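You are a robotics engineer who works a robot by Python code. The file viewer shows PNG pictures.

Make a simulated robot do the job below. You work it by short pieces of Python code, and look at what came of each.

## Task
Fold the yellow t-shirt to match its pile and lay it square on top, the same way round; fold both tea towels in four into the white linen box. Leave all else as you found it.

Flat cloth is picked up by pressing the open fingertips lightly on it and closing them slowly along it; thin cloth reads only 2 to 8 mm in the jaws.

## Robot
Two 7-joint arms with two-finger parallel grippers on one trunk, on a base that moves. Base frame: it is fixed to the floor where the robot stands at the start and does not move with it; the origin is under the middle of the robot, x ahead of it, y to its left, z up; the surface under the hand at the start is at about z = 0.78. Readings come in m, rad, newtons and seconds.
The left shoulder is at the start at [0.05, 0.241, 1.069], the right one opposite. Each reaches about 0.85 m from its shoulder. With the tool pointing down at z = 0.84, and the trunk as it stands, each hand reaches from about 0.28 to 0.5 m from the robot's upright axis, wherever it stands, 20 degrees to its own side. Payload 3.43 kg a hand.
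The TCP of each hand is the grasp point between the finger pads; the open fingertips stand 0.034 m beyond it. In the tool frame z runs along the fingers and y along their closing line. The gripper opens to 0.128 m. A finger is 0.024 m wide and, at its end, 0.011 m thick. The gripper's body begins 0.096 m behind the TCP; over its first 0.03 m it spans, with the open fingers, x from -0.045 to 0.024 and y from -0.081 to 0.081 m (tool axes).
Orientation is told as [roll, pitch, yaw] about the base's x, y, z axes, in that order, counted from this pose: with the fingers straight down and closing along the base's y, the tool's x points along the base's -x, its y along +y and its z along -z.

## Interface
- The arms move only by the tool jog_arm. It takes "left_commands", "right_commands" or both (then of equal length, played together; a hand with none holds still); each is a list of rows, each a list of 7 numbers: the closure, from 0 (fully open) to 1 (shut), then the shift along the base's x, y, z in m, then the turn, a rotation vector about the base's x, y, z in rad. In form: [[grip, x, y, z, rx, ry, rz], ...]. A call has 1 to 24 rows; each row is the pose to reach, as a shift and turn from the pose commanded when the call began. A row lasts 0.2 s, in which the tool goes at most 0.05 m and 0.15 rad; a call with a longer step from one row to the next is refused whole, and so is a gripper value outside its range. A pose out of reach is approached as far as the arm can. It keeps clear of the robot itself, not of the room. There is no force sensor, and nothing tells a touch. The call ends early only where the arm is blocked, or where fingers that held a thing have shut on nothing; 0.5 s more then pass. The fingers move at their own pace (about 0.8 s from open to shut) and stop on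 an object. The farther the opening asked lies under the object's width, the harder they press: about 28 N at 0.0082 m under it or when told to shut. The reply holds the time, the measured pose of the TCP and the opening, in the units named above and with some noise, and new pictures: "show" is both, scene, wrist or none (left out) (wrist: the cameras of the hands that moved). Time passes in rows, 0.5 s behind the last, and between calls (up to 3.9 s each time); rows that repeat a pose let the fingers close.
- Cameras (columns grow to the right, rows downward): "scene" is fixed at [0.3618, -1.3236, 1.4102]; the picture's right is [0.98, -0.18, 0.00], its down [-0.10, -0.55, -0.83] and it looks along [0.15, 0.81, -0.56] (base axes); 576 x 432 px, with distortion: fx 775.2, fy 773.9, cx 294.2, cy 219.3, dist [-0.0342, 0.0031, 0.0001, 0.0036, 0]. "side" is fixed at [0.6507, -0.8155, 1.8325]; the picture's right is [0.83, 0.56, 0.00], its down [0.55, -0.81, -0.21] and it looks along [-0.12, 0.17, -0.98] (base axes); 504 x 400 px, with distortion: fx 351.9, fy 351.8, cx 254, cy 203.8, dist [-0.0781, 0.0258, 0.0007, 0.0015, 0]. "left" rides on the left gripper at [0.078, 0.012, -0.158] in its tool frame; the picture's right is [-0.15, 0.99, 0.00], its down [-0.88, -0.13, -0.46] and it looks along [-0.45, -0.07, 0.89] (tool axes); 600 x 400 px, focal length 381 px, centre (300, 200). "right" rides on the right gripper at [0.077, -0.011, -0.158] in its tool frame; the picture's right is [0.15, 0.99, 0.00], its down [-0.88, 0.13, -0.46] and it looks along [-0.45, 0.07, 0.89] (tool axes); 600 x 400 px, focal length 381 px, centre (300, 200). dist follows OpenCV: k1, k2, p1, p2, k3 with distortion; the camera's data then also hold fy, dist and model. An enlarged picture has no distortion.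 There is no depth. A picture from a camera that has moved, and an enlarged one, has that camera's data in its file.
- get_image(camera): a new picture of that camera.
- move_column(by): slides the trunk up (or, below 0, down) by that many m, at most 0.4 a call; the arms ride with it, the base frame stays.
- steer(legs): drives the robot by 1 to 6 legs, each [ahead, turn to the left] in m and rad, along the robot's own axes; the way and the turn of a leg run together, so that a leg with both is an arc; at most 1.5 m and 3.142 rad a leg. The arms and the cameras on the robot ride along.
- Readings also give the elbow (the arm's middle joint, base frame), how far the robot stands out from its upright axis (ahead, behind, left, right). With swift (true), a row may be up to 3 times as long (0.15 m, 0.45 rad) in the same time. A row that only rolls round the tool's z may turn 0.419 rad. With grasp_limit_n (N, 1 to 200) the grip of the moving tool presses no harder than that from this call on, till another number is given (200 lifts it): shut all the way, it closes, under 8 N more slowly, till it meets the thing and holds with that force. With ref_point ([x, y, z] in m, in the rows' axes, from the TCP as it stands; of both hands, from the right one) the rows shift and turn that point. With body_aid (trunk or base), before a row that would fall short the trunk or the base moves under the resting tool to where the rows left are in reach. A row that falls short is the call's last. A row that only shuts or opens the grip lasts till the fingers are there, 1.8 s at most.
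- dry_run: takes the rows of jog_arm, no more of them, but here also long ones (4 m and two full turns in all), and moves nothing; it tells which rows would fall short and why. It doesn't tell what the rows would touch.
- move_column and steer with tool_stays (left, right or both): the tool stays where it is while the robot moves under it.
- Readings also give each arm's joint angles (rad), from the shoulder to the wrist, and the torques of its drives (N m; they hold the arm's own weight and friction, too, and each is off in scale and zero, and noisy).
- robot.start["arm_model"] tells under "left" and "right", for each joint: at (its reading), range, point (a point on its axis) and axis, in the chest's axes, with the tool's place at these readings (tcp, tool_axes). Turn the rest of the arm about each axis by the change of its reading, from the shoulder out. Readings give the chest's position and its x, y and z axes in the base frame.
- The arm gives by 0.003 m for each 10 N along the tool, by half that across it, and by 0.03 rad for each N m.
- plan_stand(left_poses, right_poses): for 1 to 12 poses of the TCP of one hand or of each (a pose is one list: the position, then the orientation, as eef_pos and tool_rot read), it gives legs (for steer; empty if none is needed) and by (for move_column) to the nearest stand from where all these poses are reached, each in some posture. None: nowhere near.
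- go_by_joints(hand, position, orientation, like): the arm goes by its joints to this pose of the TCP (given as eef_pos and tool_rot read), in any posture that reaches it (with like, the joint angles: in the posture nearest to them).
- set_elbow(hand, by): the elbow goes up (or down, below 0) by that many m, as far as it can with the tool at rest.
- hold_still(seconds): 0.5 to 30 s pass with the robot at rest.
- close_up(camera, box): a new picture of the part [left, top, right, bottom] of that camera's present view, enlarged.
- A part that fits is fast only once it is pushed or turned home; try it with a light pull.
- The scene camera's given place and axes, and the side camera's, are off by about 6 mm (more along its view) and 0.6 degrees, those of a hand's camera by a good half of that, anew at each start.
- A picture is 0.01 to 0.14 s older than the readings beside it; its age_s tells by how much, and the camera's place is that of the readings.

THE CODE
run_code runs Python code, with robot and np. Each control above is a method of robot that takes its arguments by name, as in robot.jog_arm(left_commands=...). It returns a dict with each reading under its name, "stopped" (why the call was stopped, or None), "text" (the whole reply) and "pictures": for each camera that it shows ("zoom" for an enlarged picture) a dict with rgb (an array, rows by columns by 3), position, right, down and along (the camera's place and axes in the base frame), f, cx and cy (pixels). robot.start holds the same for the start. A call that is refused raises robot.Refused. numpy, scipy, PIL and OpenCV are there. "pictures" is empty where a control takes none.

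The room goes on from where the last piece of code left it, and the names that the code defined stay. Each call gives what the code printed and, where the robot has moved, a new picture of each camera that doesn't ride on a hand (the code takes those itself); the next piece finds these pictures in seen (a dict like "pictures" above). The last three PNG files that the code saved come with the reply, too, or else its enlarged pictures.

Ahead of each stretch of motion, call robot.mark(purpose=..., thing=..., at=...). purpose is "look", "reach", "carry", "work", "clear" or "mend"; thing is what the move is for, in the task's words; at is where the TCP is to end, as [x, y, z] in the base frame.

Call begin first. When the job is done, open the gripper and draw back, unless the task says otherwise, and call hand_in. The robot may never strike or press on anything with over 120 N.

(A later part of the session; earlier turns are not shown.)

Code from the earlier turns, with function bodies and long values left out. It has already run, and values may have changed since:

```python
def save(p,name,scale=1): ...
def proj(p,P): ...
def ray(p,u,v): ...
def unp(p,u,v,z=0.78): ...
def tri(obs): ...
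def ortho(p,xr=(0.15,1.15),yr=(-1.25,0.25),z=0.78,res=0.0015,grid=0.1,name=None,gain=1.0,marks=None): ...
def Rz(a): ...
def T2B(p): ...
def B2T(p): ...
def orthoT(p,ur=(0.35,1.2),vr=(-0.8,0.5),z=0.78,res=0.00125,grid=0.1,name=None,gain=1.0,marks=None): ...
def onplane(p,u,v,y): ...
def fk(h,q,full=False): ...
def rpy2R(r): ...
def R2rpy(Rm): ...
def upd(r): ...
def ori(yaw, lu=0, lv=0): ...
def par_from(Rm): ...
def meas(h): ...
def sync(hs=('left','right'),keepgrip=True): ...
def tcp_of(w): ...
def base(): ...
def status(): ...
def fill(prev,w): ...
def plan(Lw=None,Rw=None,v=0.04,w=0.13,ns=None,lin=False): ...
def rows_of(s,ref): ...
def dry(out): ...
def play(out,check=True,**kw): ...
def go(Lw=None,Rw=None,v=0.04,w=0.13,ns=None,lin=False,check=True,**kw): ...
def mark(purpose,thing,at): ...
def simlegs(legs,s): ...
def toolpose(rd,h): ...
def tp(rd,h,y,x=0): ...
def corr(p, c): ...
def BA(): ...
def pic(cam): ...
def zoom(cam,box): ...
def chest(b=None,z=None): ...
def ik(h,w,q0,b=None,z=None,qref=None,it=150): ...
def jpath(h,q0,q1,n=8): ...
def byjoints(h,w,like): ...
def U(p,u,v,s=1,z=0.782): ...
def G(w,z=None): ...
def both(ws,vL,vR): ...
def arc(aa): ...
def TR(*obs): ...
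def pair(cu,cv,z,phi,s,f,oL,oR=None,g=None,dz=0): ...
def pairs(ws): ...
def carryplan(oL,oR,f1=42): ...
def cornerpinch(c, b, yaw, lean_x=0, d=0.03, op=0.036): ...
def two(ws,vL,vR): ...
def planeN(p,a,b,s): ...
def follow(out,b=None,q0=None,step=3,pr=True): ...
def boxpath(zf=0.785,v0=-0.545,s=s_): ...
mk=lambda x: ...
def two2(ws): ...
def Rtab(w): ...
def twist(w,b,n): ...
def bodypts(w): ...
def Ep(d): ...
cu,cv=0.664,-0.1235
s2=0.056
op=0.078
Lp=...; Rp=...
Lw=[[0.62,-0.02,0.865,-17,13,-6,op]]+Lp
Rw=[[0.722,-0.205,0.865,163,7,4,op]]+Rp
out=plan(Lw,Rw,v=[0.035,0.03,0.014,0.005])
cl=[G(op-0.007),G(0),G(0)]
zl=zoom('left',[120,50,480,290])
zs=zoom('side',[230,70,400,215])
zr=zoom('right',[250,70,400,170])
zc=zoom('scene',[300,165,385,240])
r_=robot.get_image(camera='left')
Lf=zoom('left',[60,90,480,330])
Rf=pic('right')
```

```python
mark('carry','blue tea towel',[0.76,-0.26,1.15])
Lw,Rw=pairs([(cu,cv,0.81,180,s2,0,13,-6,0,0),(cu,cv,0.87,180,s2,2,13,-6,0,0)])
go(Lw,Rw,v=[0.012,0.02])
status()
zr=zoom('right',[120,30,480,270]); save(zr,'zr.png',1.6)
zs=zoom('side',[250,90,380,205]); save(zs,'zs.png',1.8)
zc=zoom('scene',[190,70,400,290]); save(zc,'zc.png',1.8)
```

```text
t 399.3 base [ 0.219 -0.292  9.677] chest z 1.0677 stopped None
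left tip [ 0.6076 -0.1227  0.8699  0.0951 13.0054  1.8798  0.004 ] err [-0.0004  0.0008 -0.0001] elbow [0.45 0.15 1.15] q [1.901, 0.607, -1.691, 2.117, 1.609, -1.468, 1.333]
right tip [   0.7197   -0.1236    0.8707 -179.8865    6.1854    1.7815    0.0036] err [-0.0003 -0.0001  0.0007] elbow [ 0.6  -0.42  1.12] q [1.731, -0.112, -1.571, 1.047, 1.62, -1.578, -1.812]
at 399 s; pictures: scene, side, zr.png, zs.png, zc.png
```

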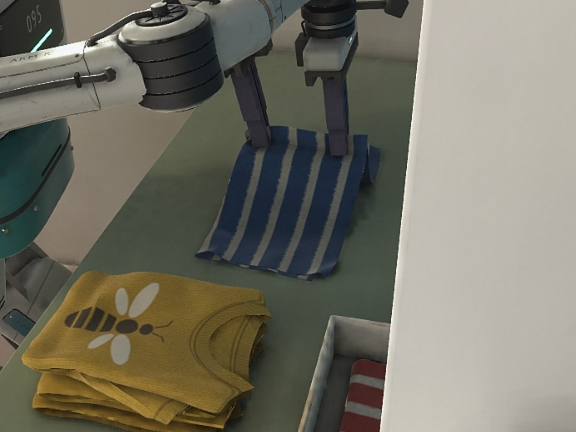

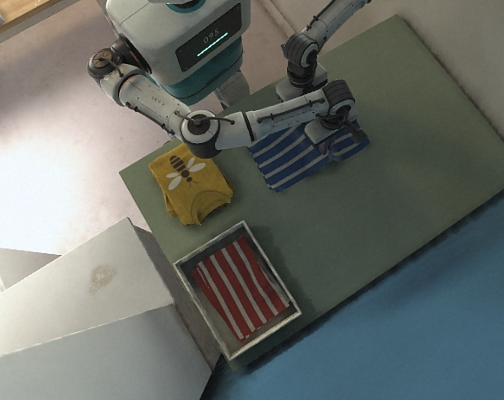

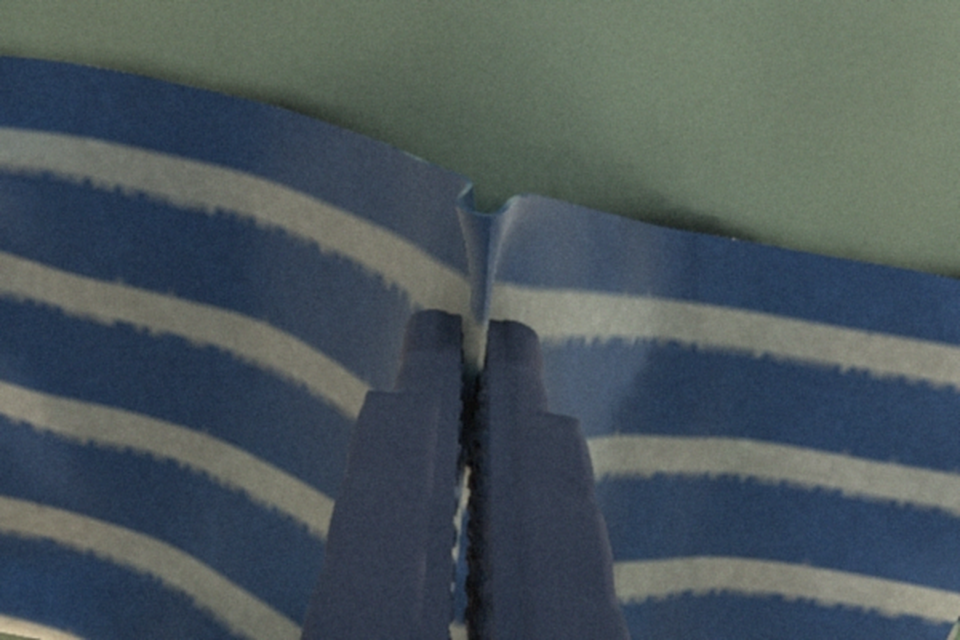

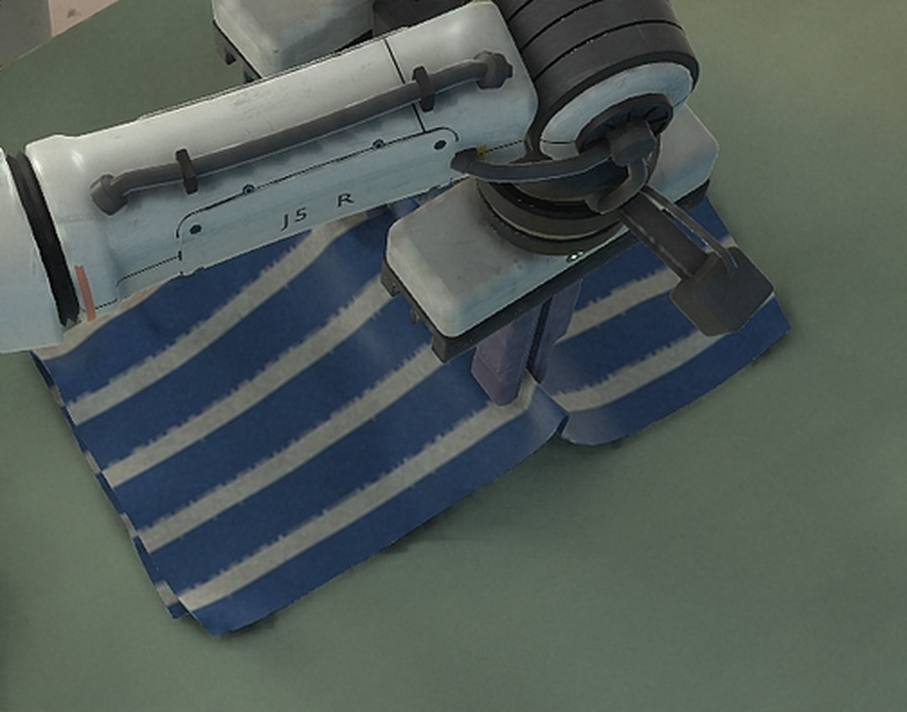

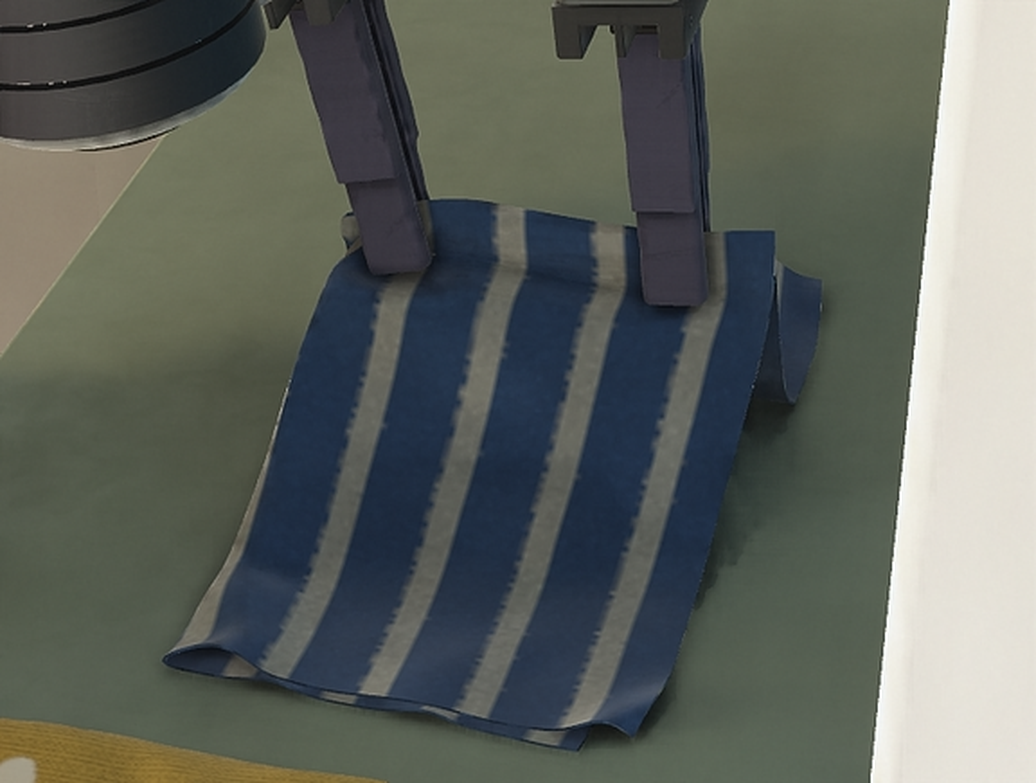

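```python
lift=[(cu,cv-0.003,0.95,179,s2,6,14,-6,0,0),(cu+0.004,cv-0.02,1.035,170,s2,14,16,-7,0,0),(0.70,-0.195,1.10,140,s2,31,18,-8,0,0),(0.765,-0.26,1.115,114,s2,45,20,-9,0,0)]
Lw,Rw=pairs(lift)
out=plan(Lw,Rw,v=0.026,w=0.10)
r=follow(out,step=8)
play(out)
status()
zs=zoom('side',[240,110,370,230]); save(zs,'zs.png',1.8)
zc=zoom('scene',[270,0,430,250]); save(zc,'zc.png',2.0)
Rf=pic('right'); save(Rf,'Rf.png',1.5)
```

```text
left [ 0.61 -0.12  0.87  0.   13.    2.  ] [ 1.9   0.6  -1.69  2.12  1.61 -1.47  1.33] 0.0 el [0.45 0.15 1.15] cam [ 0.47 -0.13  1.04]
left [  0.61  -0.13   1.03 -10.    18.19  11.01] [ 2.2   0.42 -1.51  1.87  1.85 -1.79  1.09] 0.0 el [0.44 0.1  1.24] cam [ 0.46 -0.15  1.19]
left [  0.68  -0.17   1.11 -49.09  38.89  10.42] [ 2.26  0.33 -1.47  1.8   1.58 -1.73  0.43] 0.0 el [0.44 0.07 1.26] cam [ 0.5  -0.13  1.23]
left [  0.74  -0.21   1.11 -66.    49.24   0.03] [ 2.18  0.34 -1.49  1.79  1.36 -1.49  0.17] 0.0 el [0.46 0.08 1.24] cam [ 0.56 -0.12  1.21]
right [  0.72  -0.12   0.87 180.     6.     2.  ] [ 1.73 -0.11 -1.57  1.04  1.62 -1.58 -1.81] 0.0 el [ 0.6  -0.42  1.12] cam [ 0.8  -0.13  1.08]
right [  0.72  -0.15   1.03 170.     9.32  12.57] [ 1.95  0.08 -1.37  1.16  1.74 -1.67 -1.65] 0.0 el [ 0.6  -0.48  1.19] cam [ 0.79 -0.22  1.24]
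right [  0.75  -0.26   1.11 130.91  32.06  17.57] [ 2.07  0.49 -1.36  1.68  1.56 -1.56 -0.88] 0.0 el [ 0.58 -0.61  1.21] cam [ 0.71 -0.39  1.28]
right [  0.79  -0.31   1.11 114.    44.77  10.08] [ 2.11  0.59 -1.43  1.82  1.37 -1.58 -0.59] 0.0 el [ 0.57 -0.64  1.21] cam [ 0.68 -0.44  1.27]
t 403.8 base [ 0.219 -0.292  9.677] chest z 1.0683 stopped None
left tip [  0.7413  -0.2091   1.1147 -66.4696  49.4126  -0.0653   0.004 ] err [-0.0009 -0.0002 -0.0003] elbow [0.45 0.08 1.24] q [2.197, 0.342, -1.51, 1.799, 1.374, -1.473, 0.175]
right tip [  0.7878  -0.3107   1.1154 114.0845  44.8966  10.5661   0.0036] err [0.     0.0005 0.0004] elbow [ 0.57 -0.64  1.2 ] q [2.094, 0.59, -1.419, 1.82, 1.36, -1.581, -0.595]
at 405 s; pictures: scene, side, zs.png, zc.png, Rf.png
```

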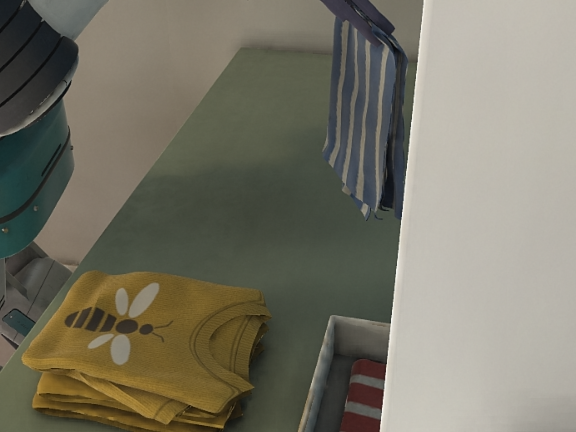

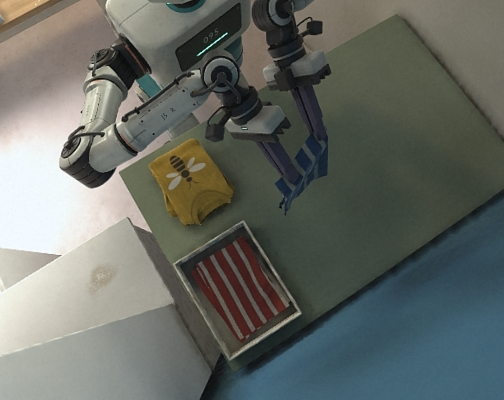

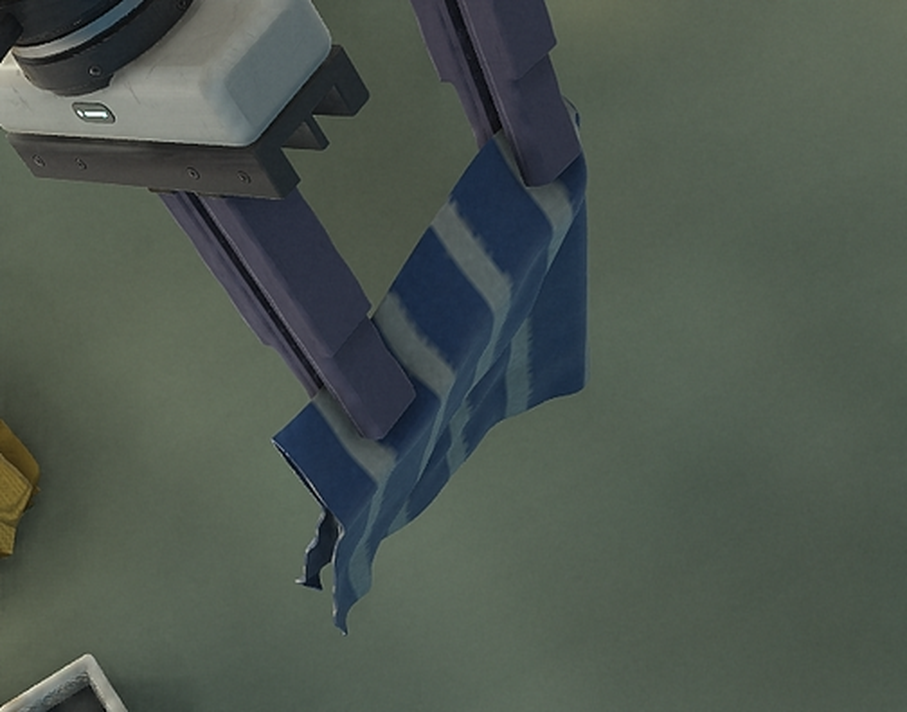

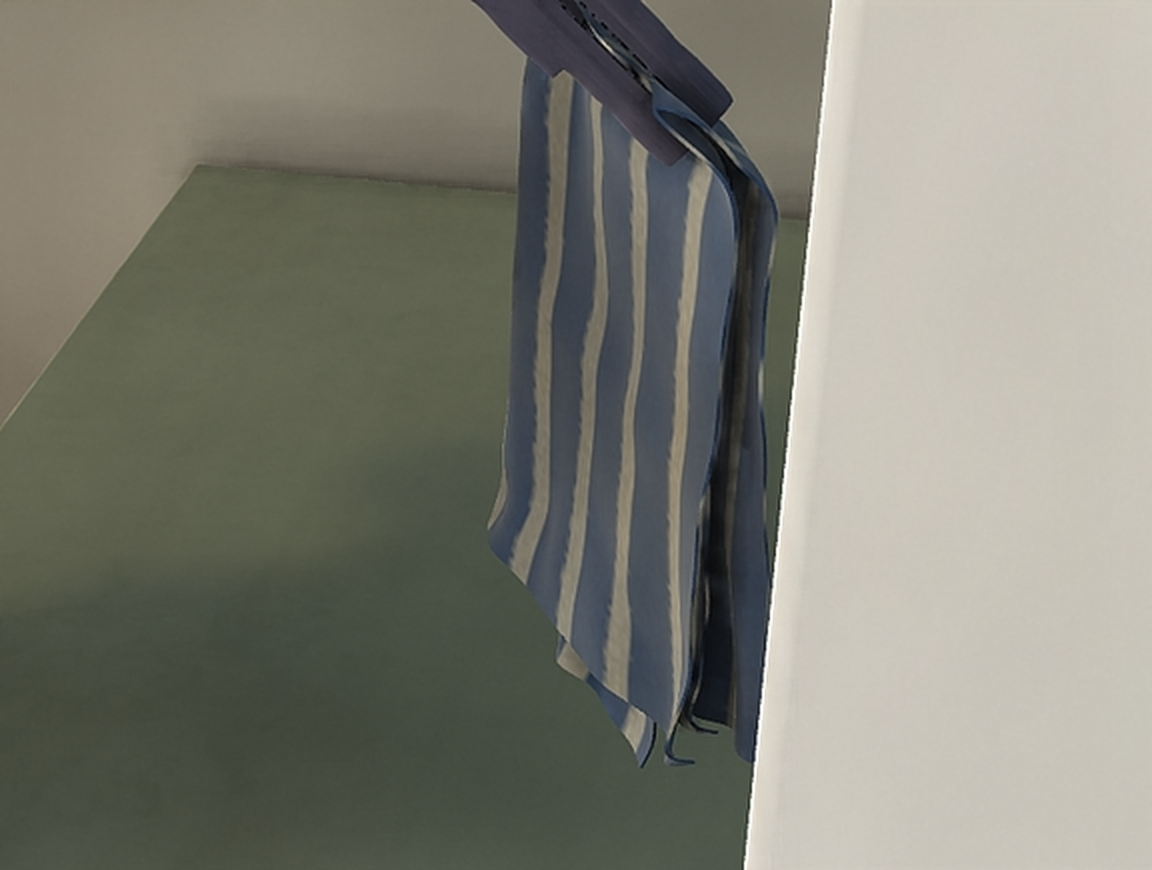

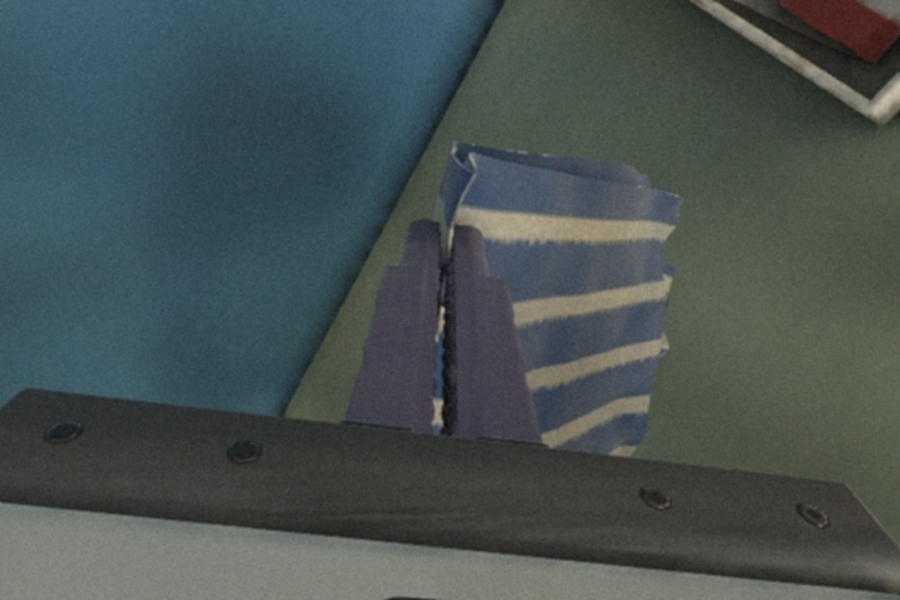

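```python
print('near',TR((zc,672,762,2.0),(zs,297,582,1.8)),TR((zc,672,762,2.0),(Rf,680,195,1.5)))
print('far',TR((zc,750,762,2.0),(zs,345,634,1.8)))
print('inner',[U(zc,643,768,2.0,z) for z in (0.88,0.89,0.9)])
zb=zoom('side',[165,205,315,370]); o=orthoT(zb,ur=(0.73,1.11),vr=(-0.70,-0.39),z=0.796,res=0.0005,grid=0.05,name='o.png')
mark('carry','blue tea towel',[0.73,-0.49,1.14])
r=upd(robot.steer(legs=[[0,np.radians(-25.0)]])); sync()
status()
```

```text
near (array([ 0.7976, -0.3351,  0.9081]), np.float64(0.1)) (array([ 0.7988, -0.3369,  0.91  ]), np.float64(1.6))
far (array([ 0.8258, -0.3296,  0.908 ]), np.float64(5.1))
inner [array([ 0.7848, -0.3   ,  0.88  ]), array([ 0.7862, -0.3145,  0.89  ]), array([ 0.7877, -0.329 ,  0.9   ])]
t 407.8 base [  0.224  -0.292 -15.705] chest z 1.0683 stopped None
left tip [  0.7283  -0.4403   1.1143 -91.6531  44.4065 -21.373    0.004 ] err [0. 0. 0.] elbow [ 0.59 -0.06  1.24] q [2.194, 0.346, -1.508, 1.801, 1.374, -1.471, 0.178]
right tip [  0.7254  -0.5524   1.1153  88.3884  44.7984 -10.0569   0.0036] err [0. 0. 0.] elbow [ 0.39 -0.75  1.21] q [2.096, 0.586, -1.419, 1.819, 1.361, -1.587, -0.592]
at 408 s; pictures: scene, side, o.png
```

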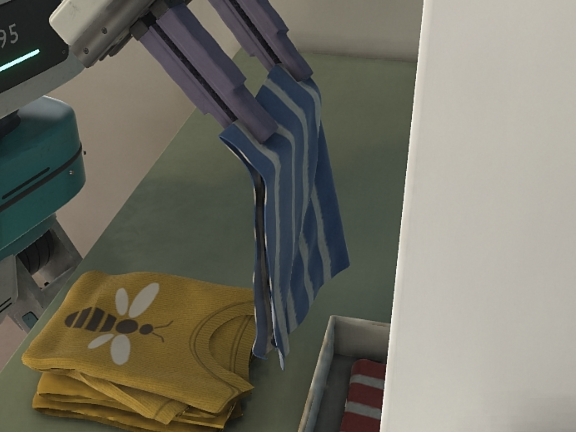

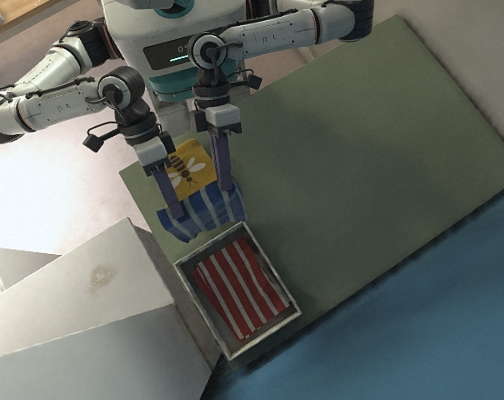

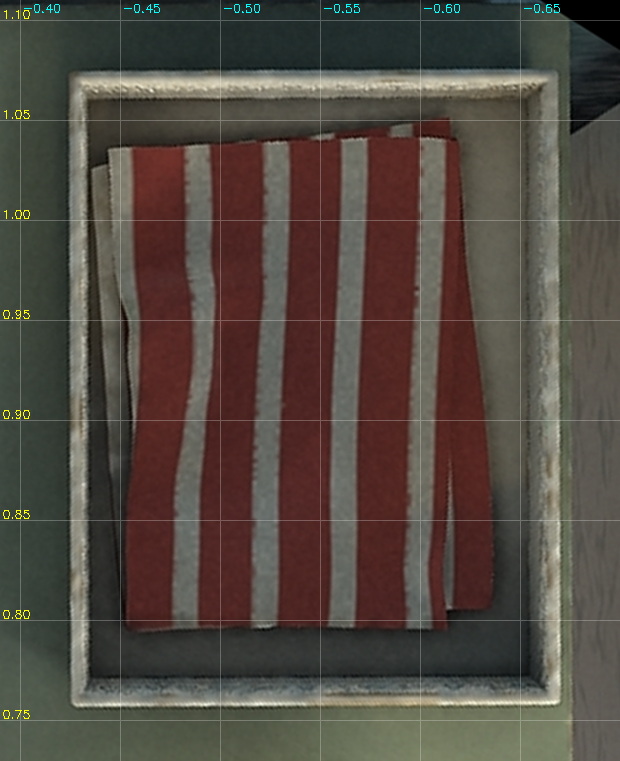

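```python
zs=zoom('side',[145,165,260,255]); save(zs,'zs.png',1.8)
zc=zoom('scene',[200,50,390,385]); save(zc,'zc.png',2.2)
Lf=pic('left'); save(Lf,'Lf.png',1.5)
```

```text
at 409 s; pictures: zs.png, zc.png, Lf.png
```

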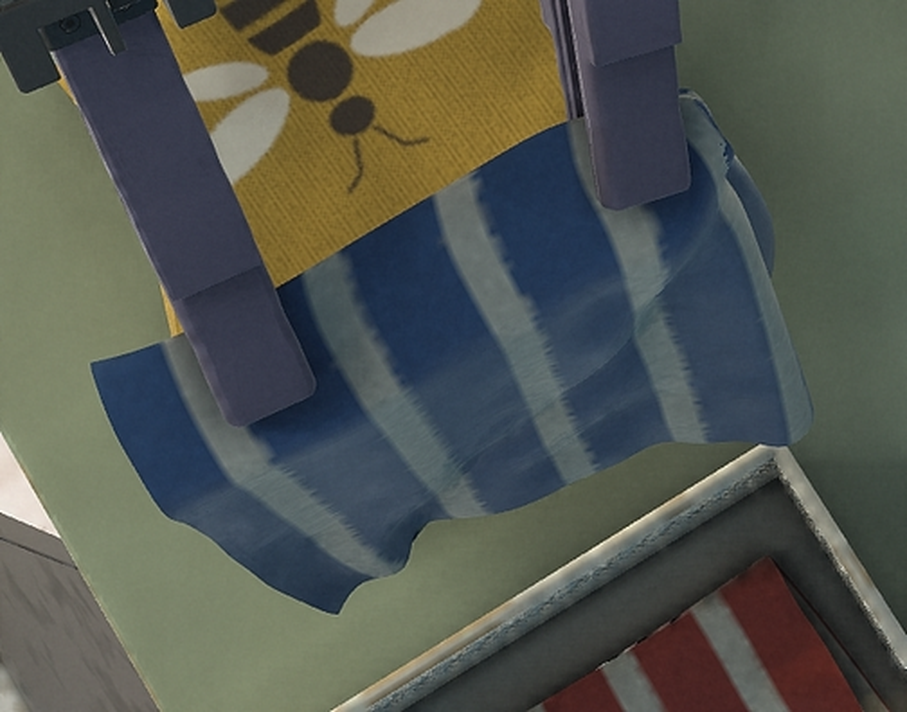

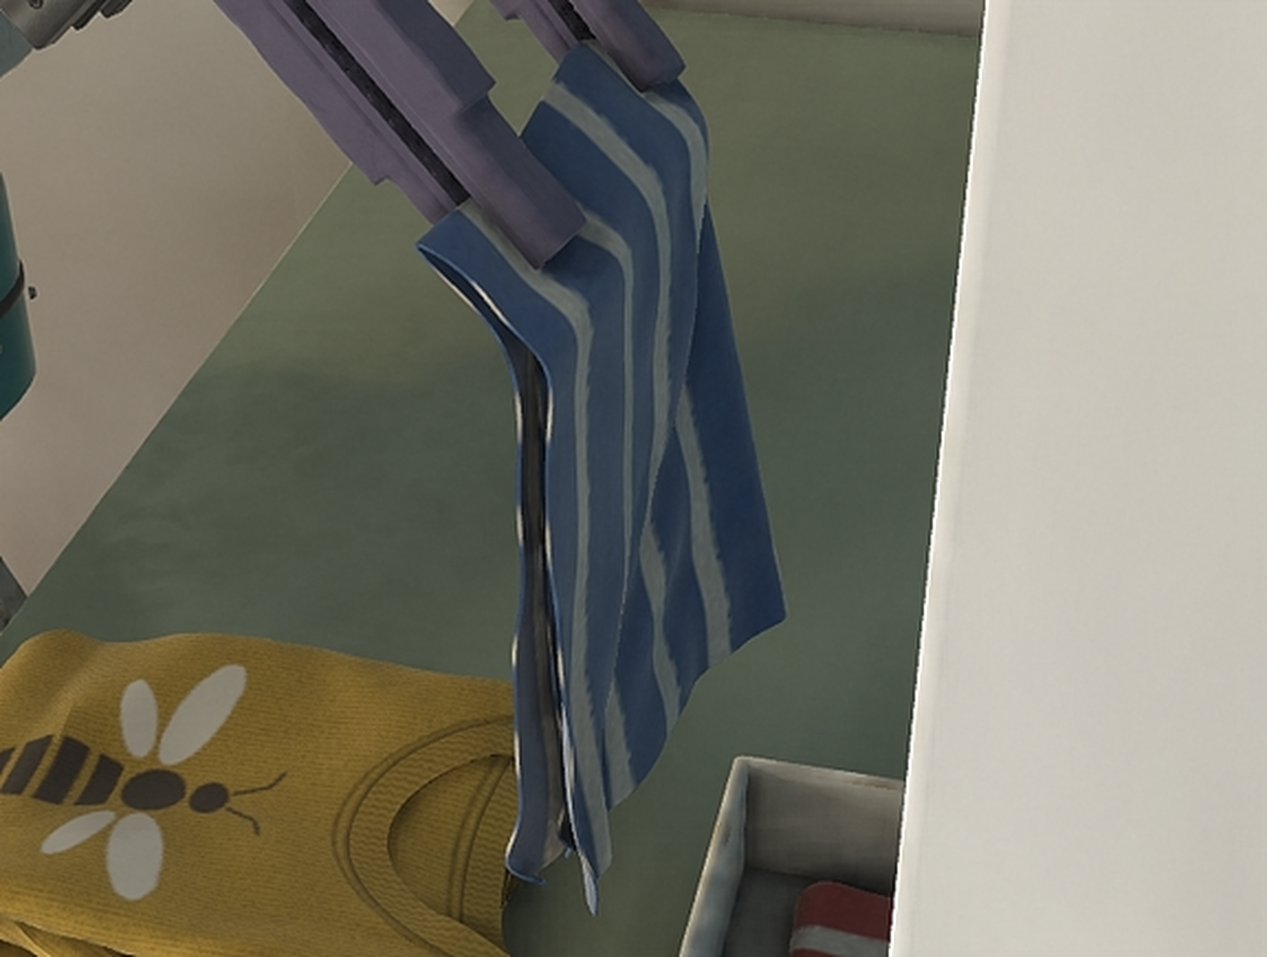

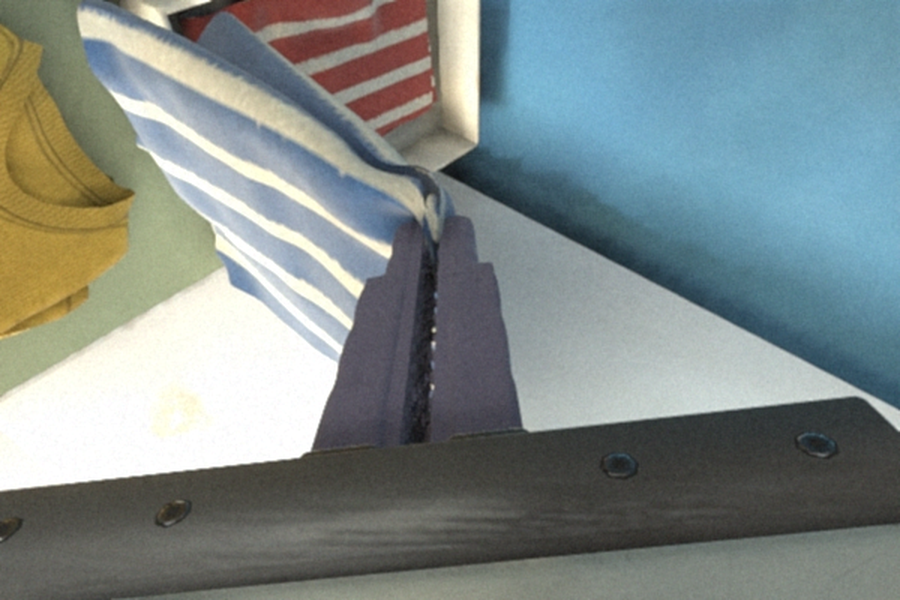

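```python
print('far-left',TR((zc,785,618,2.2),(zs,800,443,1.8)),TR((zc,785,618,2.2),(Lf,228,14,1.5)))
print('near-left',U(Lf,88,3,1.5,0.905),U(zs,772,262,1.8,0.905))
print('far-right',TR((zc,595,913,2.2),(zs,336,614,1.8)))
print('near-right',U(zc,530,880,2.2,0.909),U(Lf,232,282,1.5,0.909))
v0=-0.546
car=[(0.86,-0.525,1.105,90,s2,53,21,-10,0,0),(1.0,v0,1.08,88,s2,63,22,-10,0,0),(1.035,v0,1.045,83,s2,69,22,-10,0,0),(1.05,v0,1.033,79,s2,72,21,-11,0,0)]
Lw,Rw=pairs(car)
out=plan(Lw,Rw,v=[0.03,0.028,0.016,0.01],w=0.10)
r=follow(out,step=4); print(dry(out))
```

```text
far-left (array([ 0.7804, -0.4273,  0.9067]), np.float64(1.5)) (array([ 0.7788, -0.422 ,  0.9029]), np.float64(0.3))
near-left [ 0.7109 -0.3975  0.905 ] [ 0.7226 -0.4021  0.905 ]
far-right (array([ 0.7479, -0.5892,  0.9091]), np.float64(1.1))
near-right [ 0.7239 -0.5798  0.909 ] [ 0.7212 -0.5866  0.909 ]
left [  0.73  -0.44   1.11 -91.65  44.41 -21.37] [ 2.19  0.35 -1.51  1.8   1.37 -1.47  0.18] 0.0 el [ 0.59 -0.06  1.24] cam [ 0.61 -0.28  1.21]
left [  0.83  -0.46   1.11 -90.07  51.36 -21.  ] [ 2.1   0.28 -1.62  1.55  1.17 -1.31  0.06] 0.0 el [ 0.61 -0.08  1.22] cam [ 0.7  -0.31  1.19]
left [  0.94  -0.48   1.09 -90.59  57.98 -21.98] [ 1.98  0.19 -1.7   1.23  1.02 -1.07 -0.06] 0.0 el [ 0.62 -0.12  1.19] cam [ 0.79 -0.33  1.16]
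left [  1.01  -0.49   1.07 -92.85  63.31 -25.32] [ 1.86  0.12 -1.75  0.96  0.9  -0.82 -0.13] 0.0 el [ 0.63 -0.14  1.15] cam [ 0.87 -0.33  1.12]
left [  1.05  -0.49   1.04 -98.31  66.21 -31.66] [ 1.75  0.13 -1.79  0.87  0.75 -0.6  -0.09] 0.0 el [ 0.64 -0.14  1.12] cam [ 0.91 -0.32  1.07]
left [   1.06   -0.49    1.03 -101.     66.67  -34.35] [ 1.72  0.12 -1.8   0.81  0.72 -0.51 -0.12] 0.0 el [ 0.64 -0.14  1.11] cam [ 0.93 -0.31  1.06]
right [  0.73  -0.55   1.12  88.39  44.8  -10.06] [ 2.1   0.59 -1.42  1.82  1.36 -1.59 -0.59] 0.0 el [ 0.39 -0.75  1.21] cam [ 0.58 -0.62  1.27]
right [  0.83  -0.58   1.11  89.93  51.37 -10.  ] [ 1.98  0.5  -1.49  1.54  1.17 -1.34 -0.76] 0.0 el [ 0.42 -0.74  1.18] cam [ 0.67 -0.64  1.24]
right [  0.94  -0.59   1.09  89.41  58.02 -10.63] [ 1.87  0.33 -1.53  1.16  1.04 -1.07 -0.87] 0.0 el [ 0.46 -0.7   1.16] cam [ 0.76 -0.66  1.21]
right [  1.01  -0.6    1.07  87.15  63.97 -13.17] [ 1.78  0.16 -1.56  0.83  0.93 -0.84 -0.87] 0.0 el [ 0.49 -0.65  1.13] cam [ 0.82 -0.66  1.17]
right [  1.03  -0.6    1.04  81.69  67.86 -20.22] [ 1.7   0.05 -1.63  0.71  0.7  -0.77 -0.62] 0.0 el [ 0.5  -0.62  1.11] cam [ 0.83 -0.64  1.12]
right [  1.04  -0.6    1.03  79.    68.58 -24.54] [ 1.68 -0.01 -1.66  0.62  0.62 -0.77 -0.53] 0.0 el [ 0.51 -0.6   1.1 ] cam [ 0.83 -0.63  1.11]
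every row is in reach
at 409 s; pictures: scene, side
```

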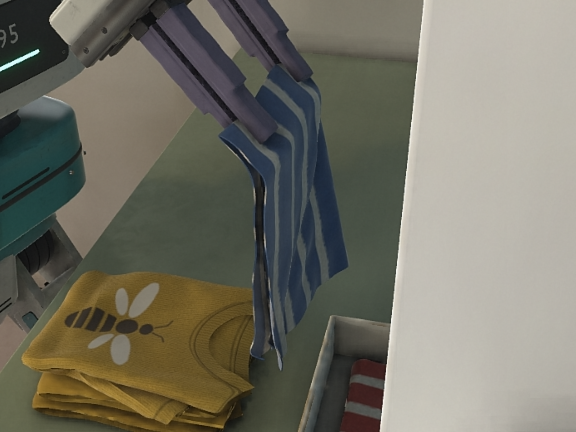

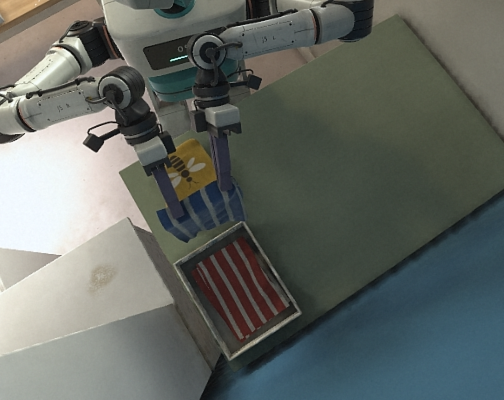

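```python
car=[(0.85,-0.528,1.10,90,s2,52,21,-10,0,0),(0.95,v0,1.068,89,s2,60,22,-10,0,0),(0.985,v0,1.03,88,s2,65,22,-10,0,0),(1.02,v0,1.02,86,s2,69,22,-10,0,0),(1.05,v0,1.018,84,s2,72,21,-10,0,0)]
Lw,Rw=pairs(car)
out=plan(Lw,Rw,v=[0.03,0.026,0.016,0.014,0.01],w=0.10)
r=follow(out,step=5); print(dry(out))
for w in Rw[-2:]:
    P=bodypts(w[:6]); print(P.min(0).round(3),P.max(0).round(3))
```

```text
left [  0.73  -0.44   1.11 -91.65  44.41 -21.37] [ 2.19  0.35 -1.51  1.8   1.37 -1.47  0.18] 0.0 el [ 0.59 -0.06  1.24] cam [ 0.61 -0.28  1.21]
left [  0.85  -0.47   1.1  -90.    52.   -21.  ] [ 2.07  0.26 -1.64  1.5   1.14 -1.27  0.05] 0.0 el [ 0.61 -0.09  1.21] cam [ 0.71 -0.32  1.18]
left [  0.95  -0.49   1.07 -91.    59.61 -23.04] [ 1.93  0.18 -1.74  1.23  0.93 -1.01  0.01] 0.0 el [ 0.62 -0.12  1.17] cam [ 0.8  -0.33  1.12]
left [  1.    -0.49   1.03 -92.56  65.32 -24.98] [ 1.81  0.16 -1.82  1.12  0.7  -0.85  0.11] 0.0 el [ 0.63 -0.13  1.14] cam [ 0.85 -0.33  1.06]
left [  1.05  -0.49   1.02 -95.57  69.08 -28.16] [ 1.73  0.1  -1.84  0.88  0.61 -0.64  0.08] 0.0 el [ 0.63 -0.15  1.11] cam [ 0.9  -0.33  1.04]
left [  1.06  -0.49   1.02 -96.    69.41 -28.41] [ 1.72  0.09 -1.84  0.83  0.62 -0.61  0.06] 0.0 el [ 0.63 -0.15  1.11] cam [ 0.91 -0.33  1.04]
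right [  0.73  -0.55   1.12  88.39  44.8  -10.06] [ 2.1   0.59 -1.42  1.82  1.36 -1.59 -0.59] 0.0 el [ 0.39 -0.75  1.21] cam [ 0.58 -0.62  1.27]
right [  0.85  -0.58   1.1   90.    52.   -10.  ] [ 1.96  0.49 -1.5   1.5   1.14 -1.3  -0.78] 0.0 el [ 0.42 -0.73  1.18] cam [ 0.69 -0.65  1.23]
right [  0.95  -0.6    1.07  89.    59.82 -11.05] [ 1.82  0.35 -1.56  1.18  0.96 -1.01 -0.81] 0.0 el [ 0.46 -0.7   1.14] cam [ 0.77 -0.67  1.18]
right [  0.99  -0.6    1.03  87.44  65.87 -12.95] [ 1.7   0.27 -1.6   1.05  0.74 -0.83 -0.65] 0.0 el [ 0.48 -0.68  1.11] cam [ 0.8  -0.66  1.12]
right [  1.04  -0.6    1.02  84.43  70.17 -16.87] [ 1.65  0.09 -1.62  0.73  0.63 -0.68 -0.6 ] 0.0 el [ 0.5  -0.63  1.09] cam [ 0.84 -0.65  1.09]
right [  1.04  -0.6    1.02  84.    70.56 -17.47] [ 1.64  0.06 -1.62  0.67  0.62 -0.66 -0.6 ] 0.0 el [ 0.5  -0.62  1.09] cam [ 0.84 -0.65  1.09]
every row is in reach
[ 0.808 -0.605  0.984] [ 0.934 -0.515  1.164]
[ 0.837 -0.6    0.974] [ 0.958 -0.509  1.154]
at 409 s; pictures: scene, side
```

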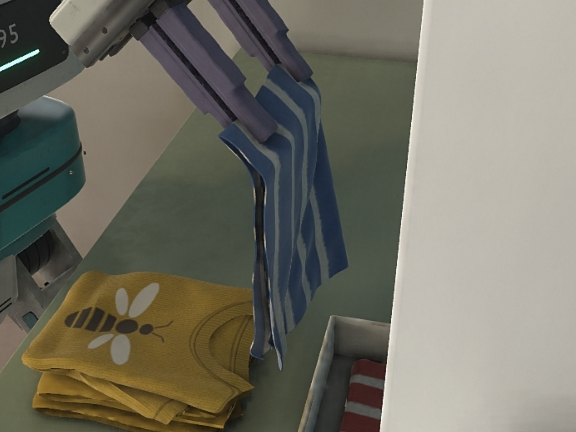

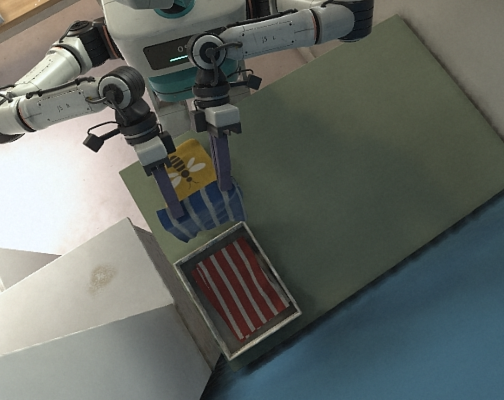

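```python
Lw,Rw=pairs([car[0],(0.96,v0,1.058,89,s2,62,22,-10,0,0)])
mark('carry','blue tea towel',[0.83,-0.543,0.845])
go(Lw,Rw,v=[0.03,0.024],w=0.10)
status()
zb=zoom('side',[165,215,325,375]); o=orthoT(zb,ur=(0.76,1.12),vr=(-0.70,-0.39),z=0.85,res=0.0005,grid=0.05,name='o.png')
Lf=pic('left'); save(Lf,'Lf.png',1.5)
Rf=pic('right'); save(Rf,'Rf.png',1.5)
```

```text
t 412.2 base [  0.224  -0.292 -15.705] chest z 1.068 stopped None
left tip [  0.9608  -0.4899   1.0588 -91.1491  61.5111 -23.0192   0.004 ] err [-0.0002  0.0001  0.0008] elbow [ 0.63 -0.12  1.16] q [1.892, 0.178, -1.745, 1.218, 0.853, -0.995, 0.033]
right tip [  0.9588  -0.6015   1.058   89.2992  61.8903 -10.681    0.0036] err [-0.0003  0.0005 -0.    ] elbow [ 0.46 -0.7   1.13] q [1.785, 0.351, -1.557, 1.178, 0.901, -0.955, -0.777]
at 413 s; pictures: scene, side, o.png, Lf.png, Rf.png
```

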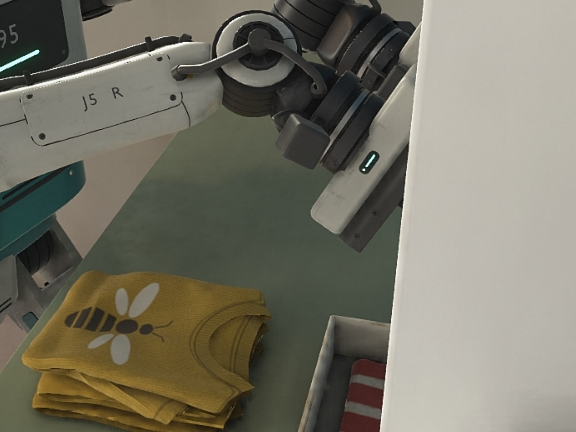

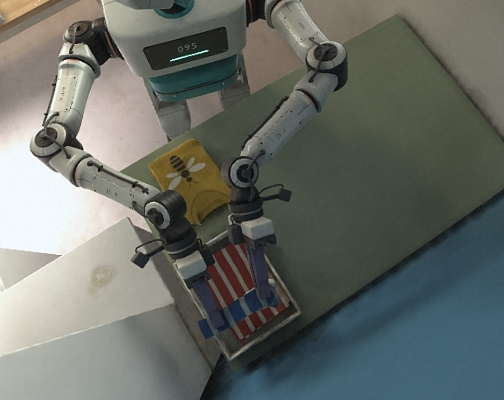

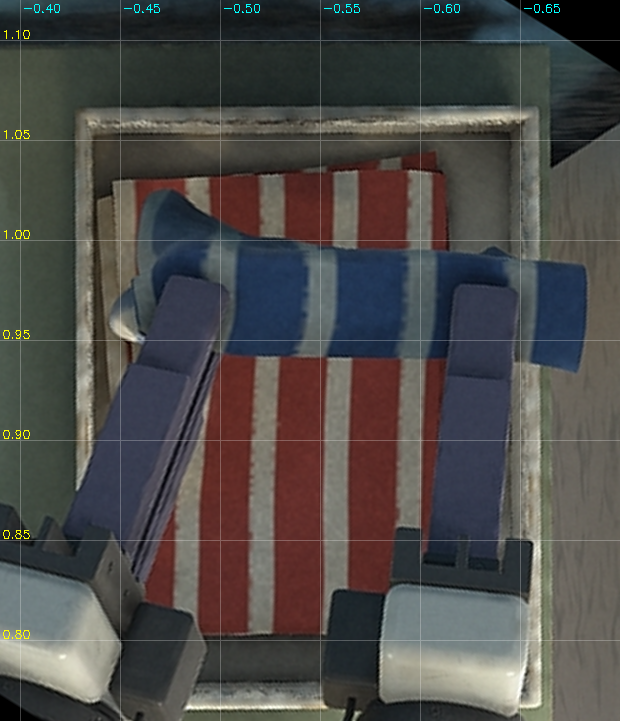

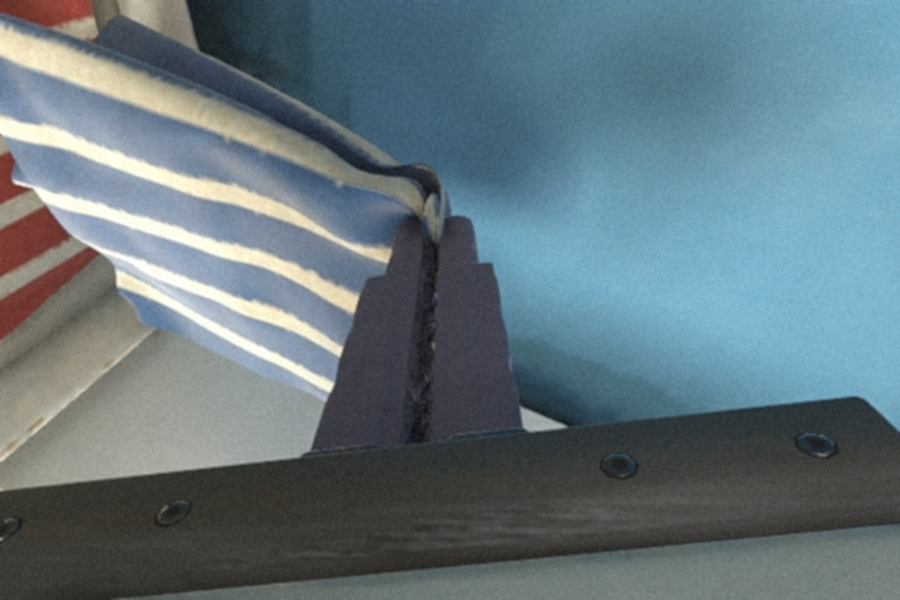

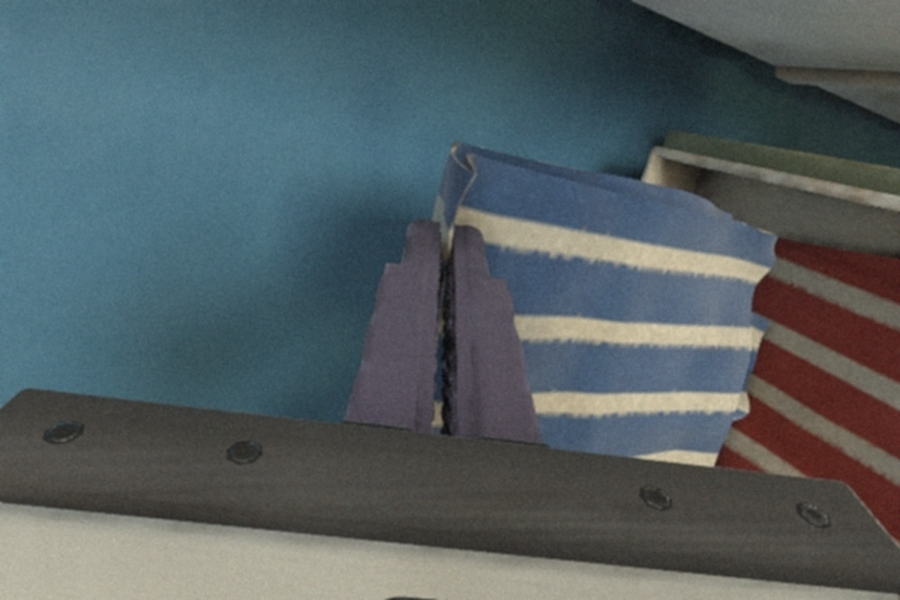

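```python
print(U(Rf,775,237,1.5,0.855),U(Rf,735,217,1.5,0.855))
Lw,Rw=pairs([(0.975,v0,1.03,88,s2,64,22,-10,0,0),(1.015,v0,1.019,86,s2,68,22,-10,0,0),(1.05,v0,1.017,84,s2,72,21,-10,0,0)])
go(Lw,Rw,v=[0.014,0.015,0.011],w=0.10)
status()
zb=zoom('side',[165,215,325,375]); o=orthoT(zb,ur=(0.76,1.12),vr=(-0.70,-0.39),z=0.81,res=0.0005,grid=0.05,name='o.png')
Lf=pic('left'); save(Lf,'Lf.png',1.5)
Rf=pic('right'); save(Rf,'Rf.png',1.5)
```

```text
[ 0.9567 -0.6281  0.855 ] [ 0.9831 -0.6323  0.855 ]
t 416.0 base [  0.224  -0.292 -15.705] chest z 1.0679 stopped None
left tip [  1.0553  -0.4904   1.0179 -96.1896  69.4924 -28.7037   0.004 ] err [-0.0005 -0.0001  0.0009] elbow [ 0.64 -0.15  1.11] q [1.709, 0.093, -1.819, 0.841, 0.597, -0.618, 0.051]
right tip [  1.0438  -0.6016   1.0165  84.0059  70.6308 -17.4214   0.0036] err [-0.0003  0.0001 -0.0005] elbow [ 0.5  -0.62  1.08] q [1.628, 0.058, -1.588, 0.675, 0.599, -0.67, -0.607]
at 417 s; pictures: scene, side, o.png, Lf.png, Rf.png
```

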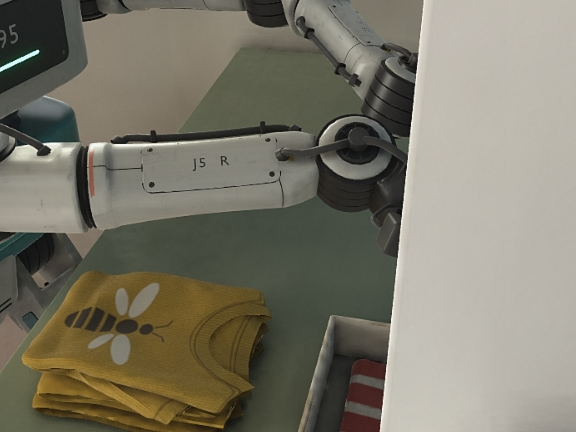

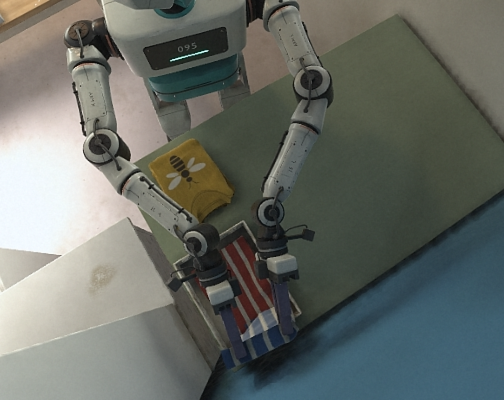

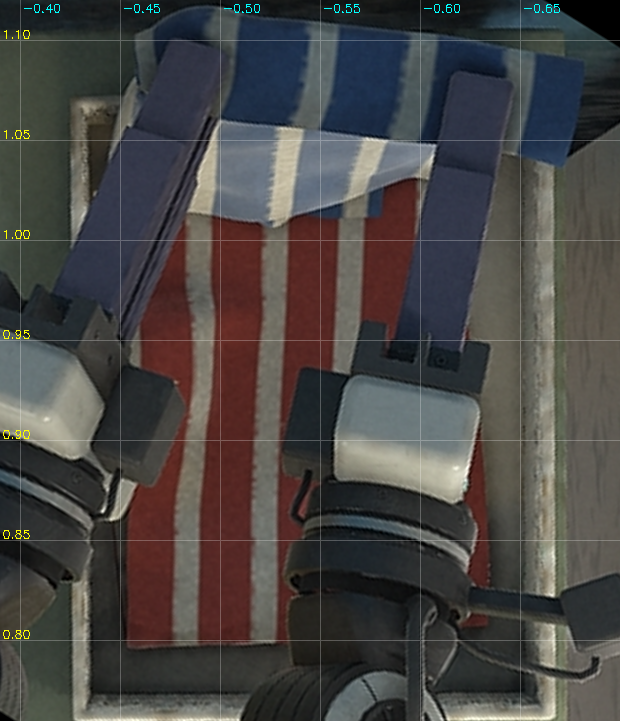

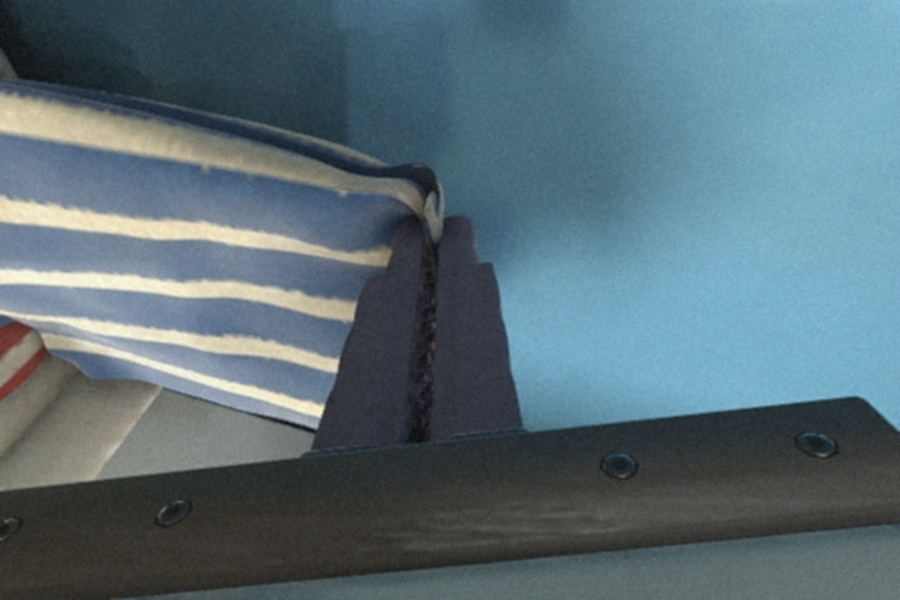

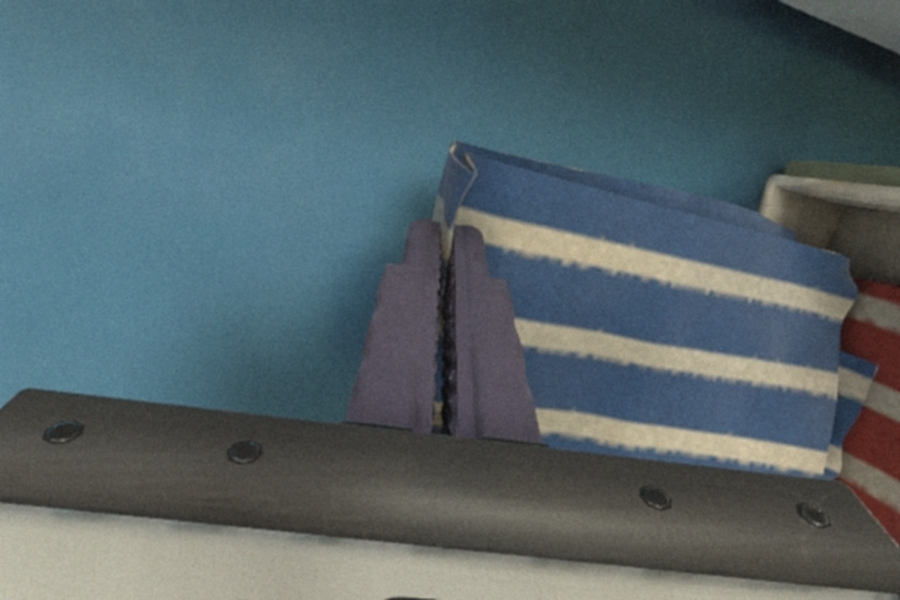

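```python
zr=zoom('right',[450,110,600,330]); save(zr,'zr.png',1.8)
zs=zoom('side',[225,295,300,360]); save(zs,'zs.png',1.8)
```

```text
at 417 s; pictures: zr.png, zs.png
```

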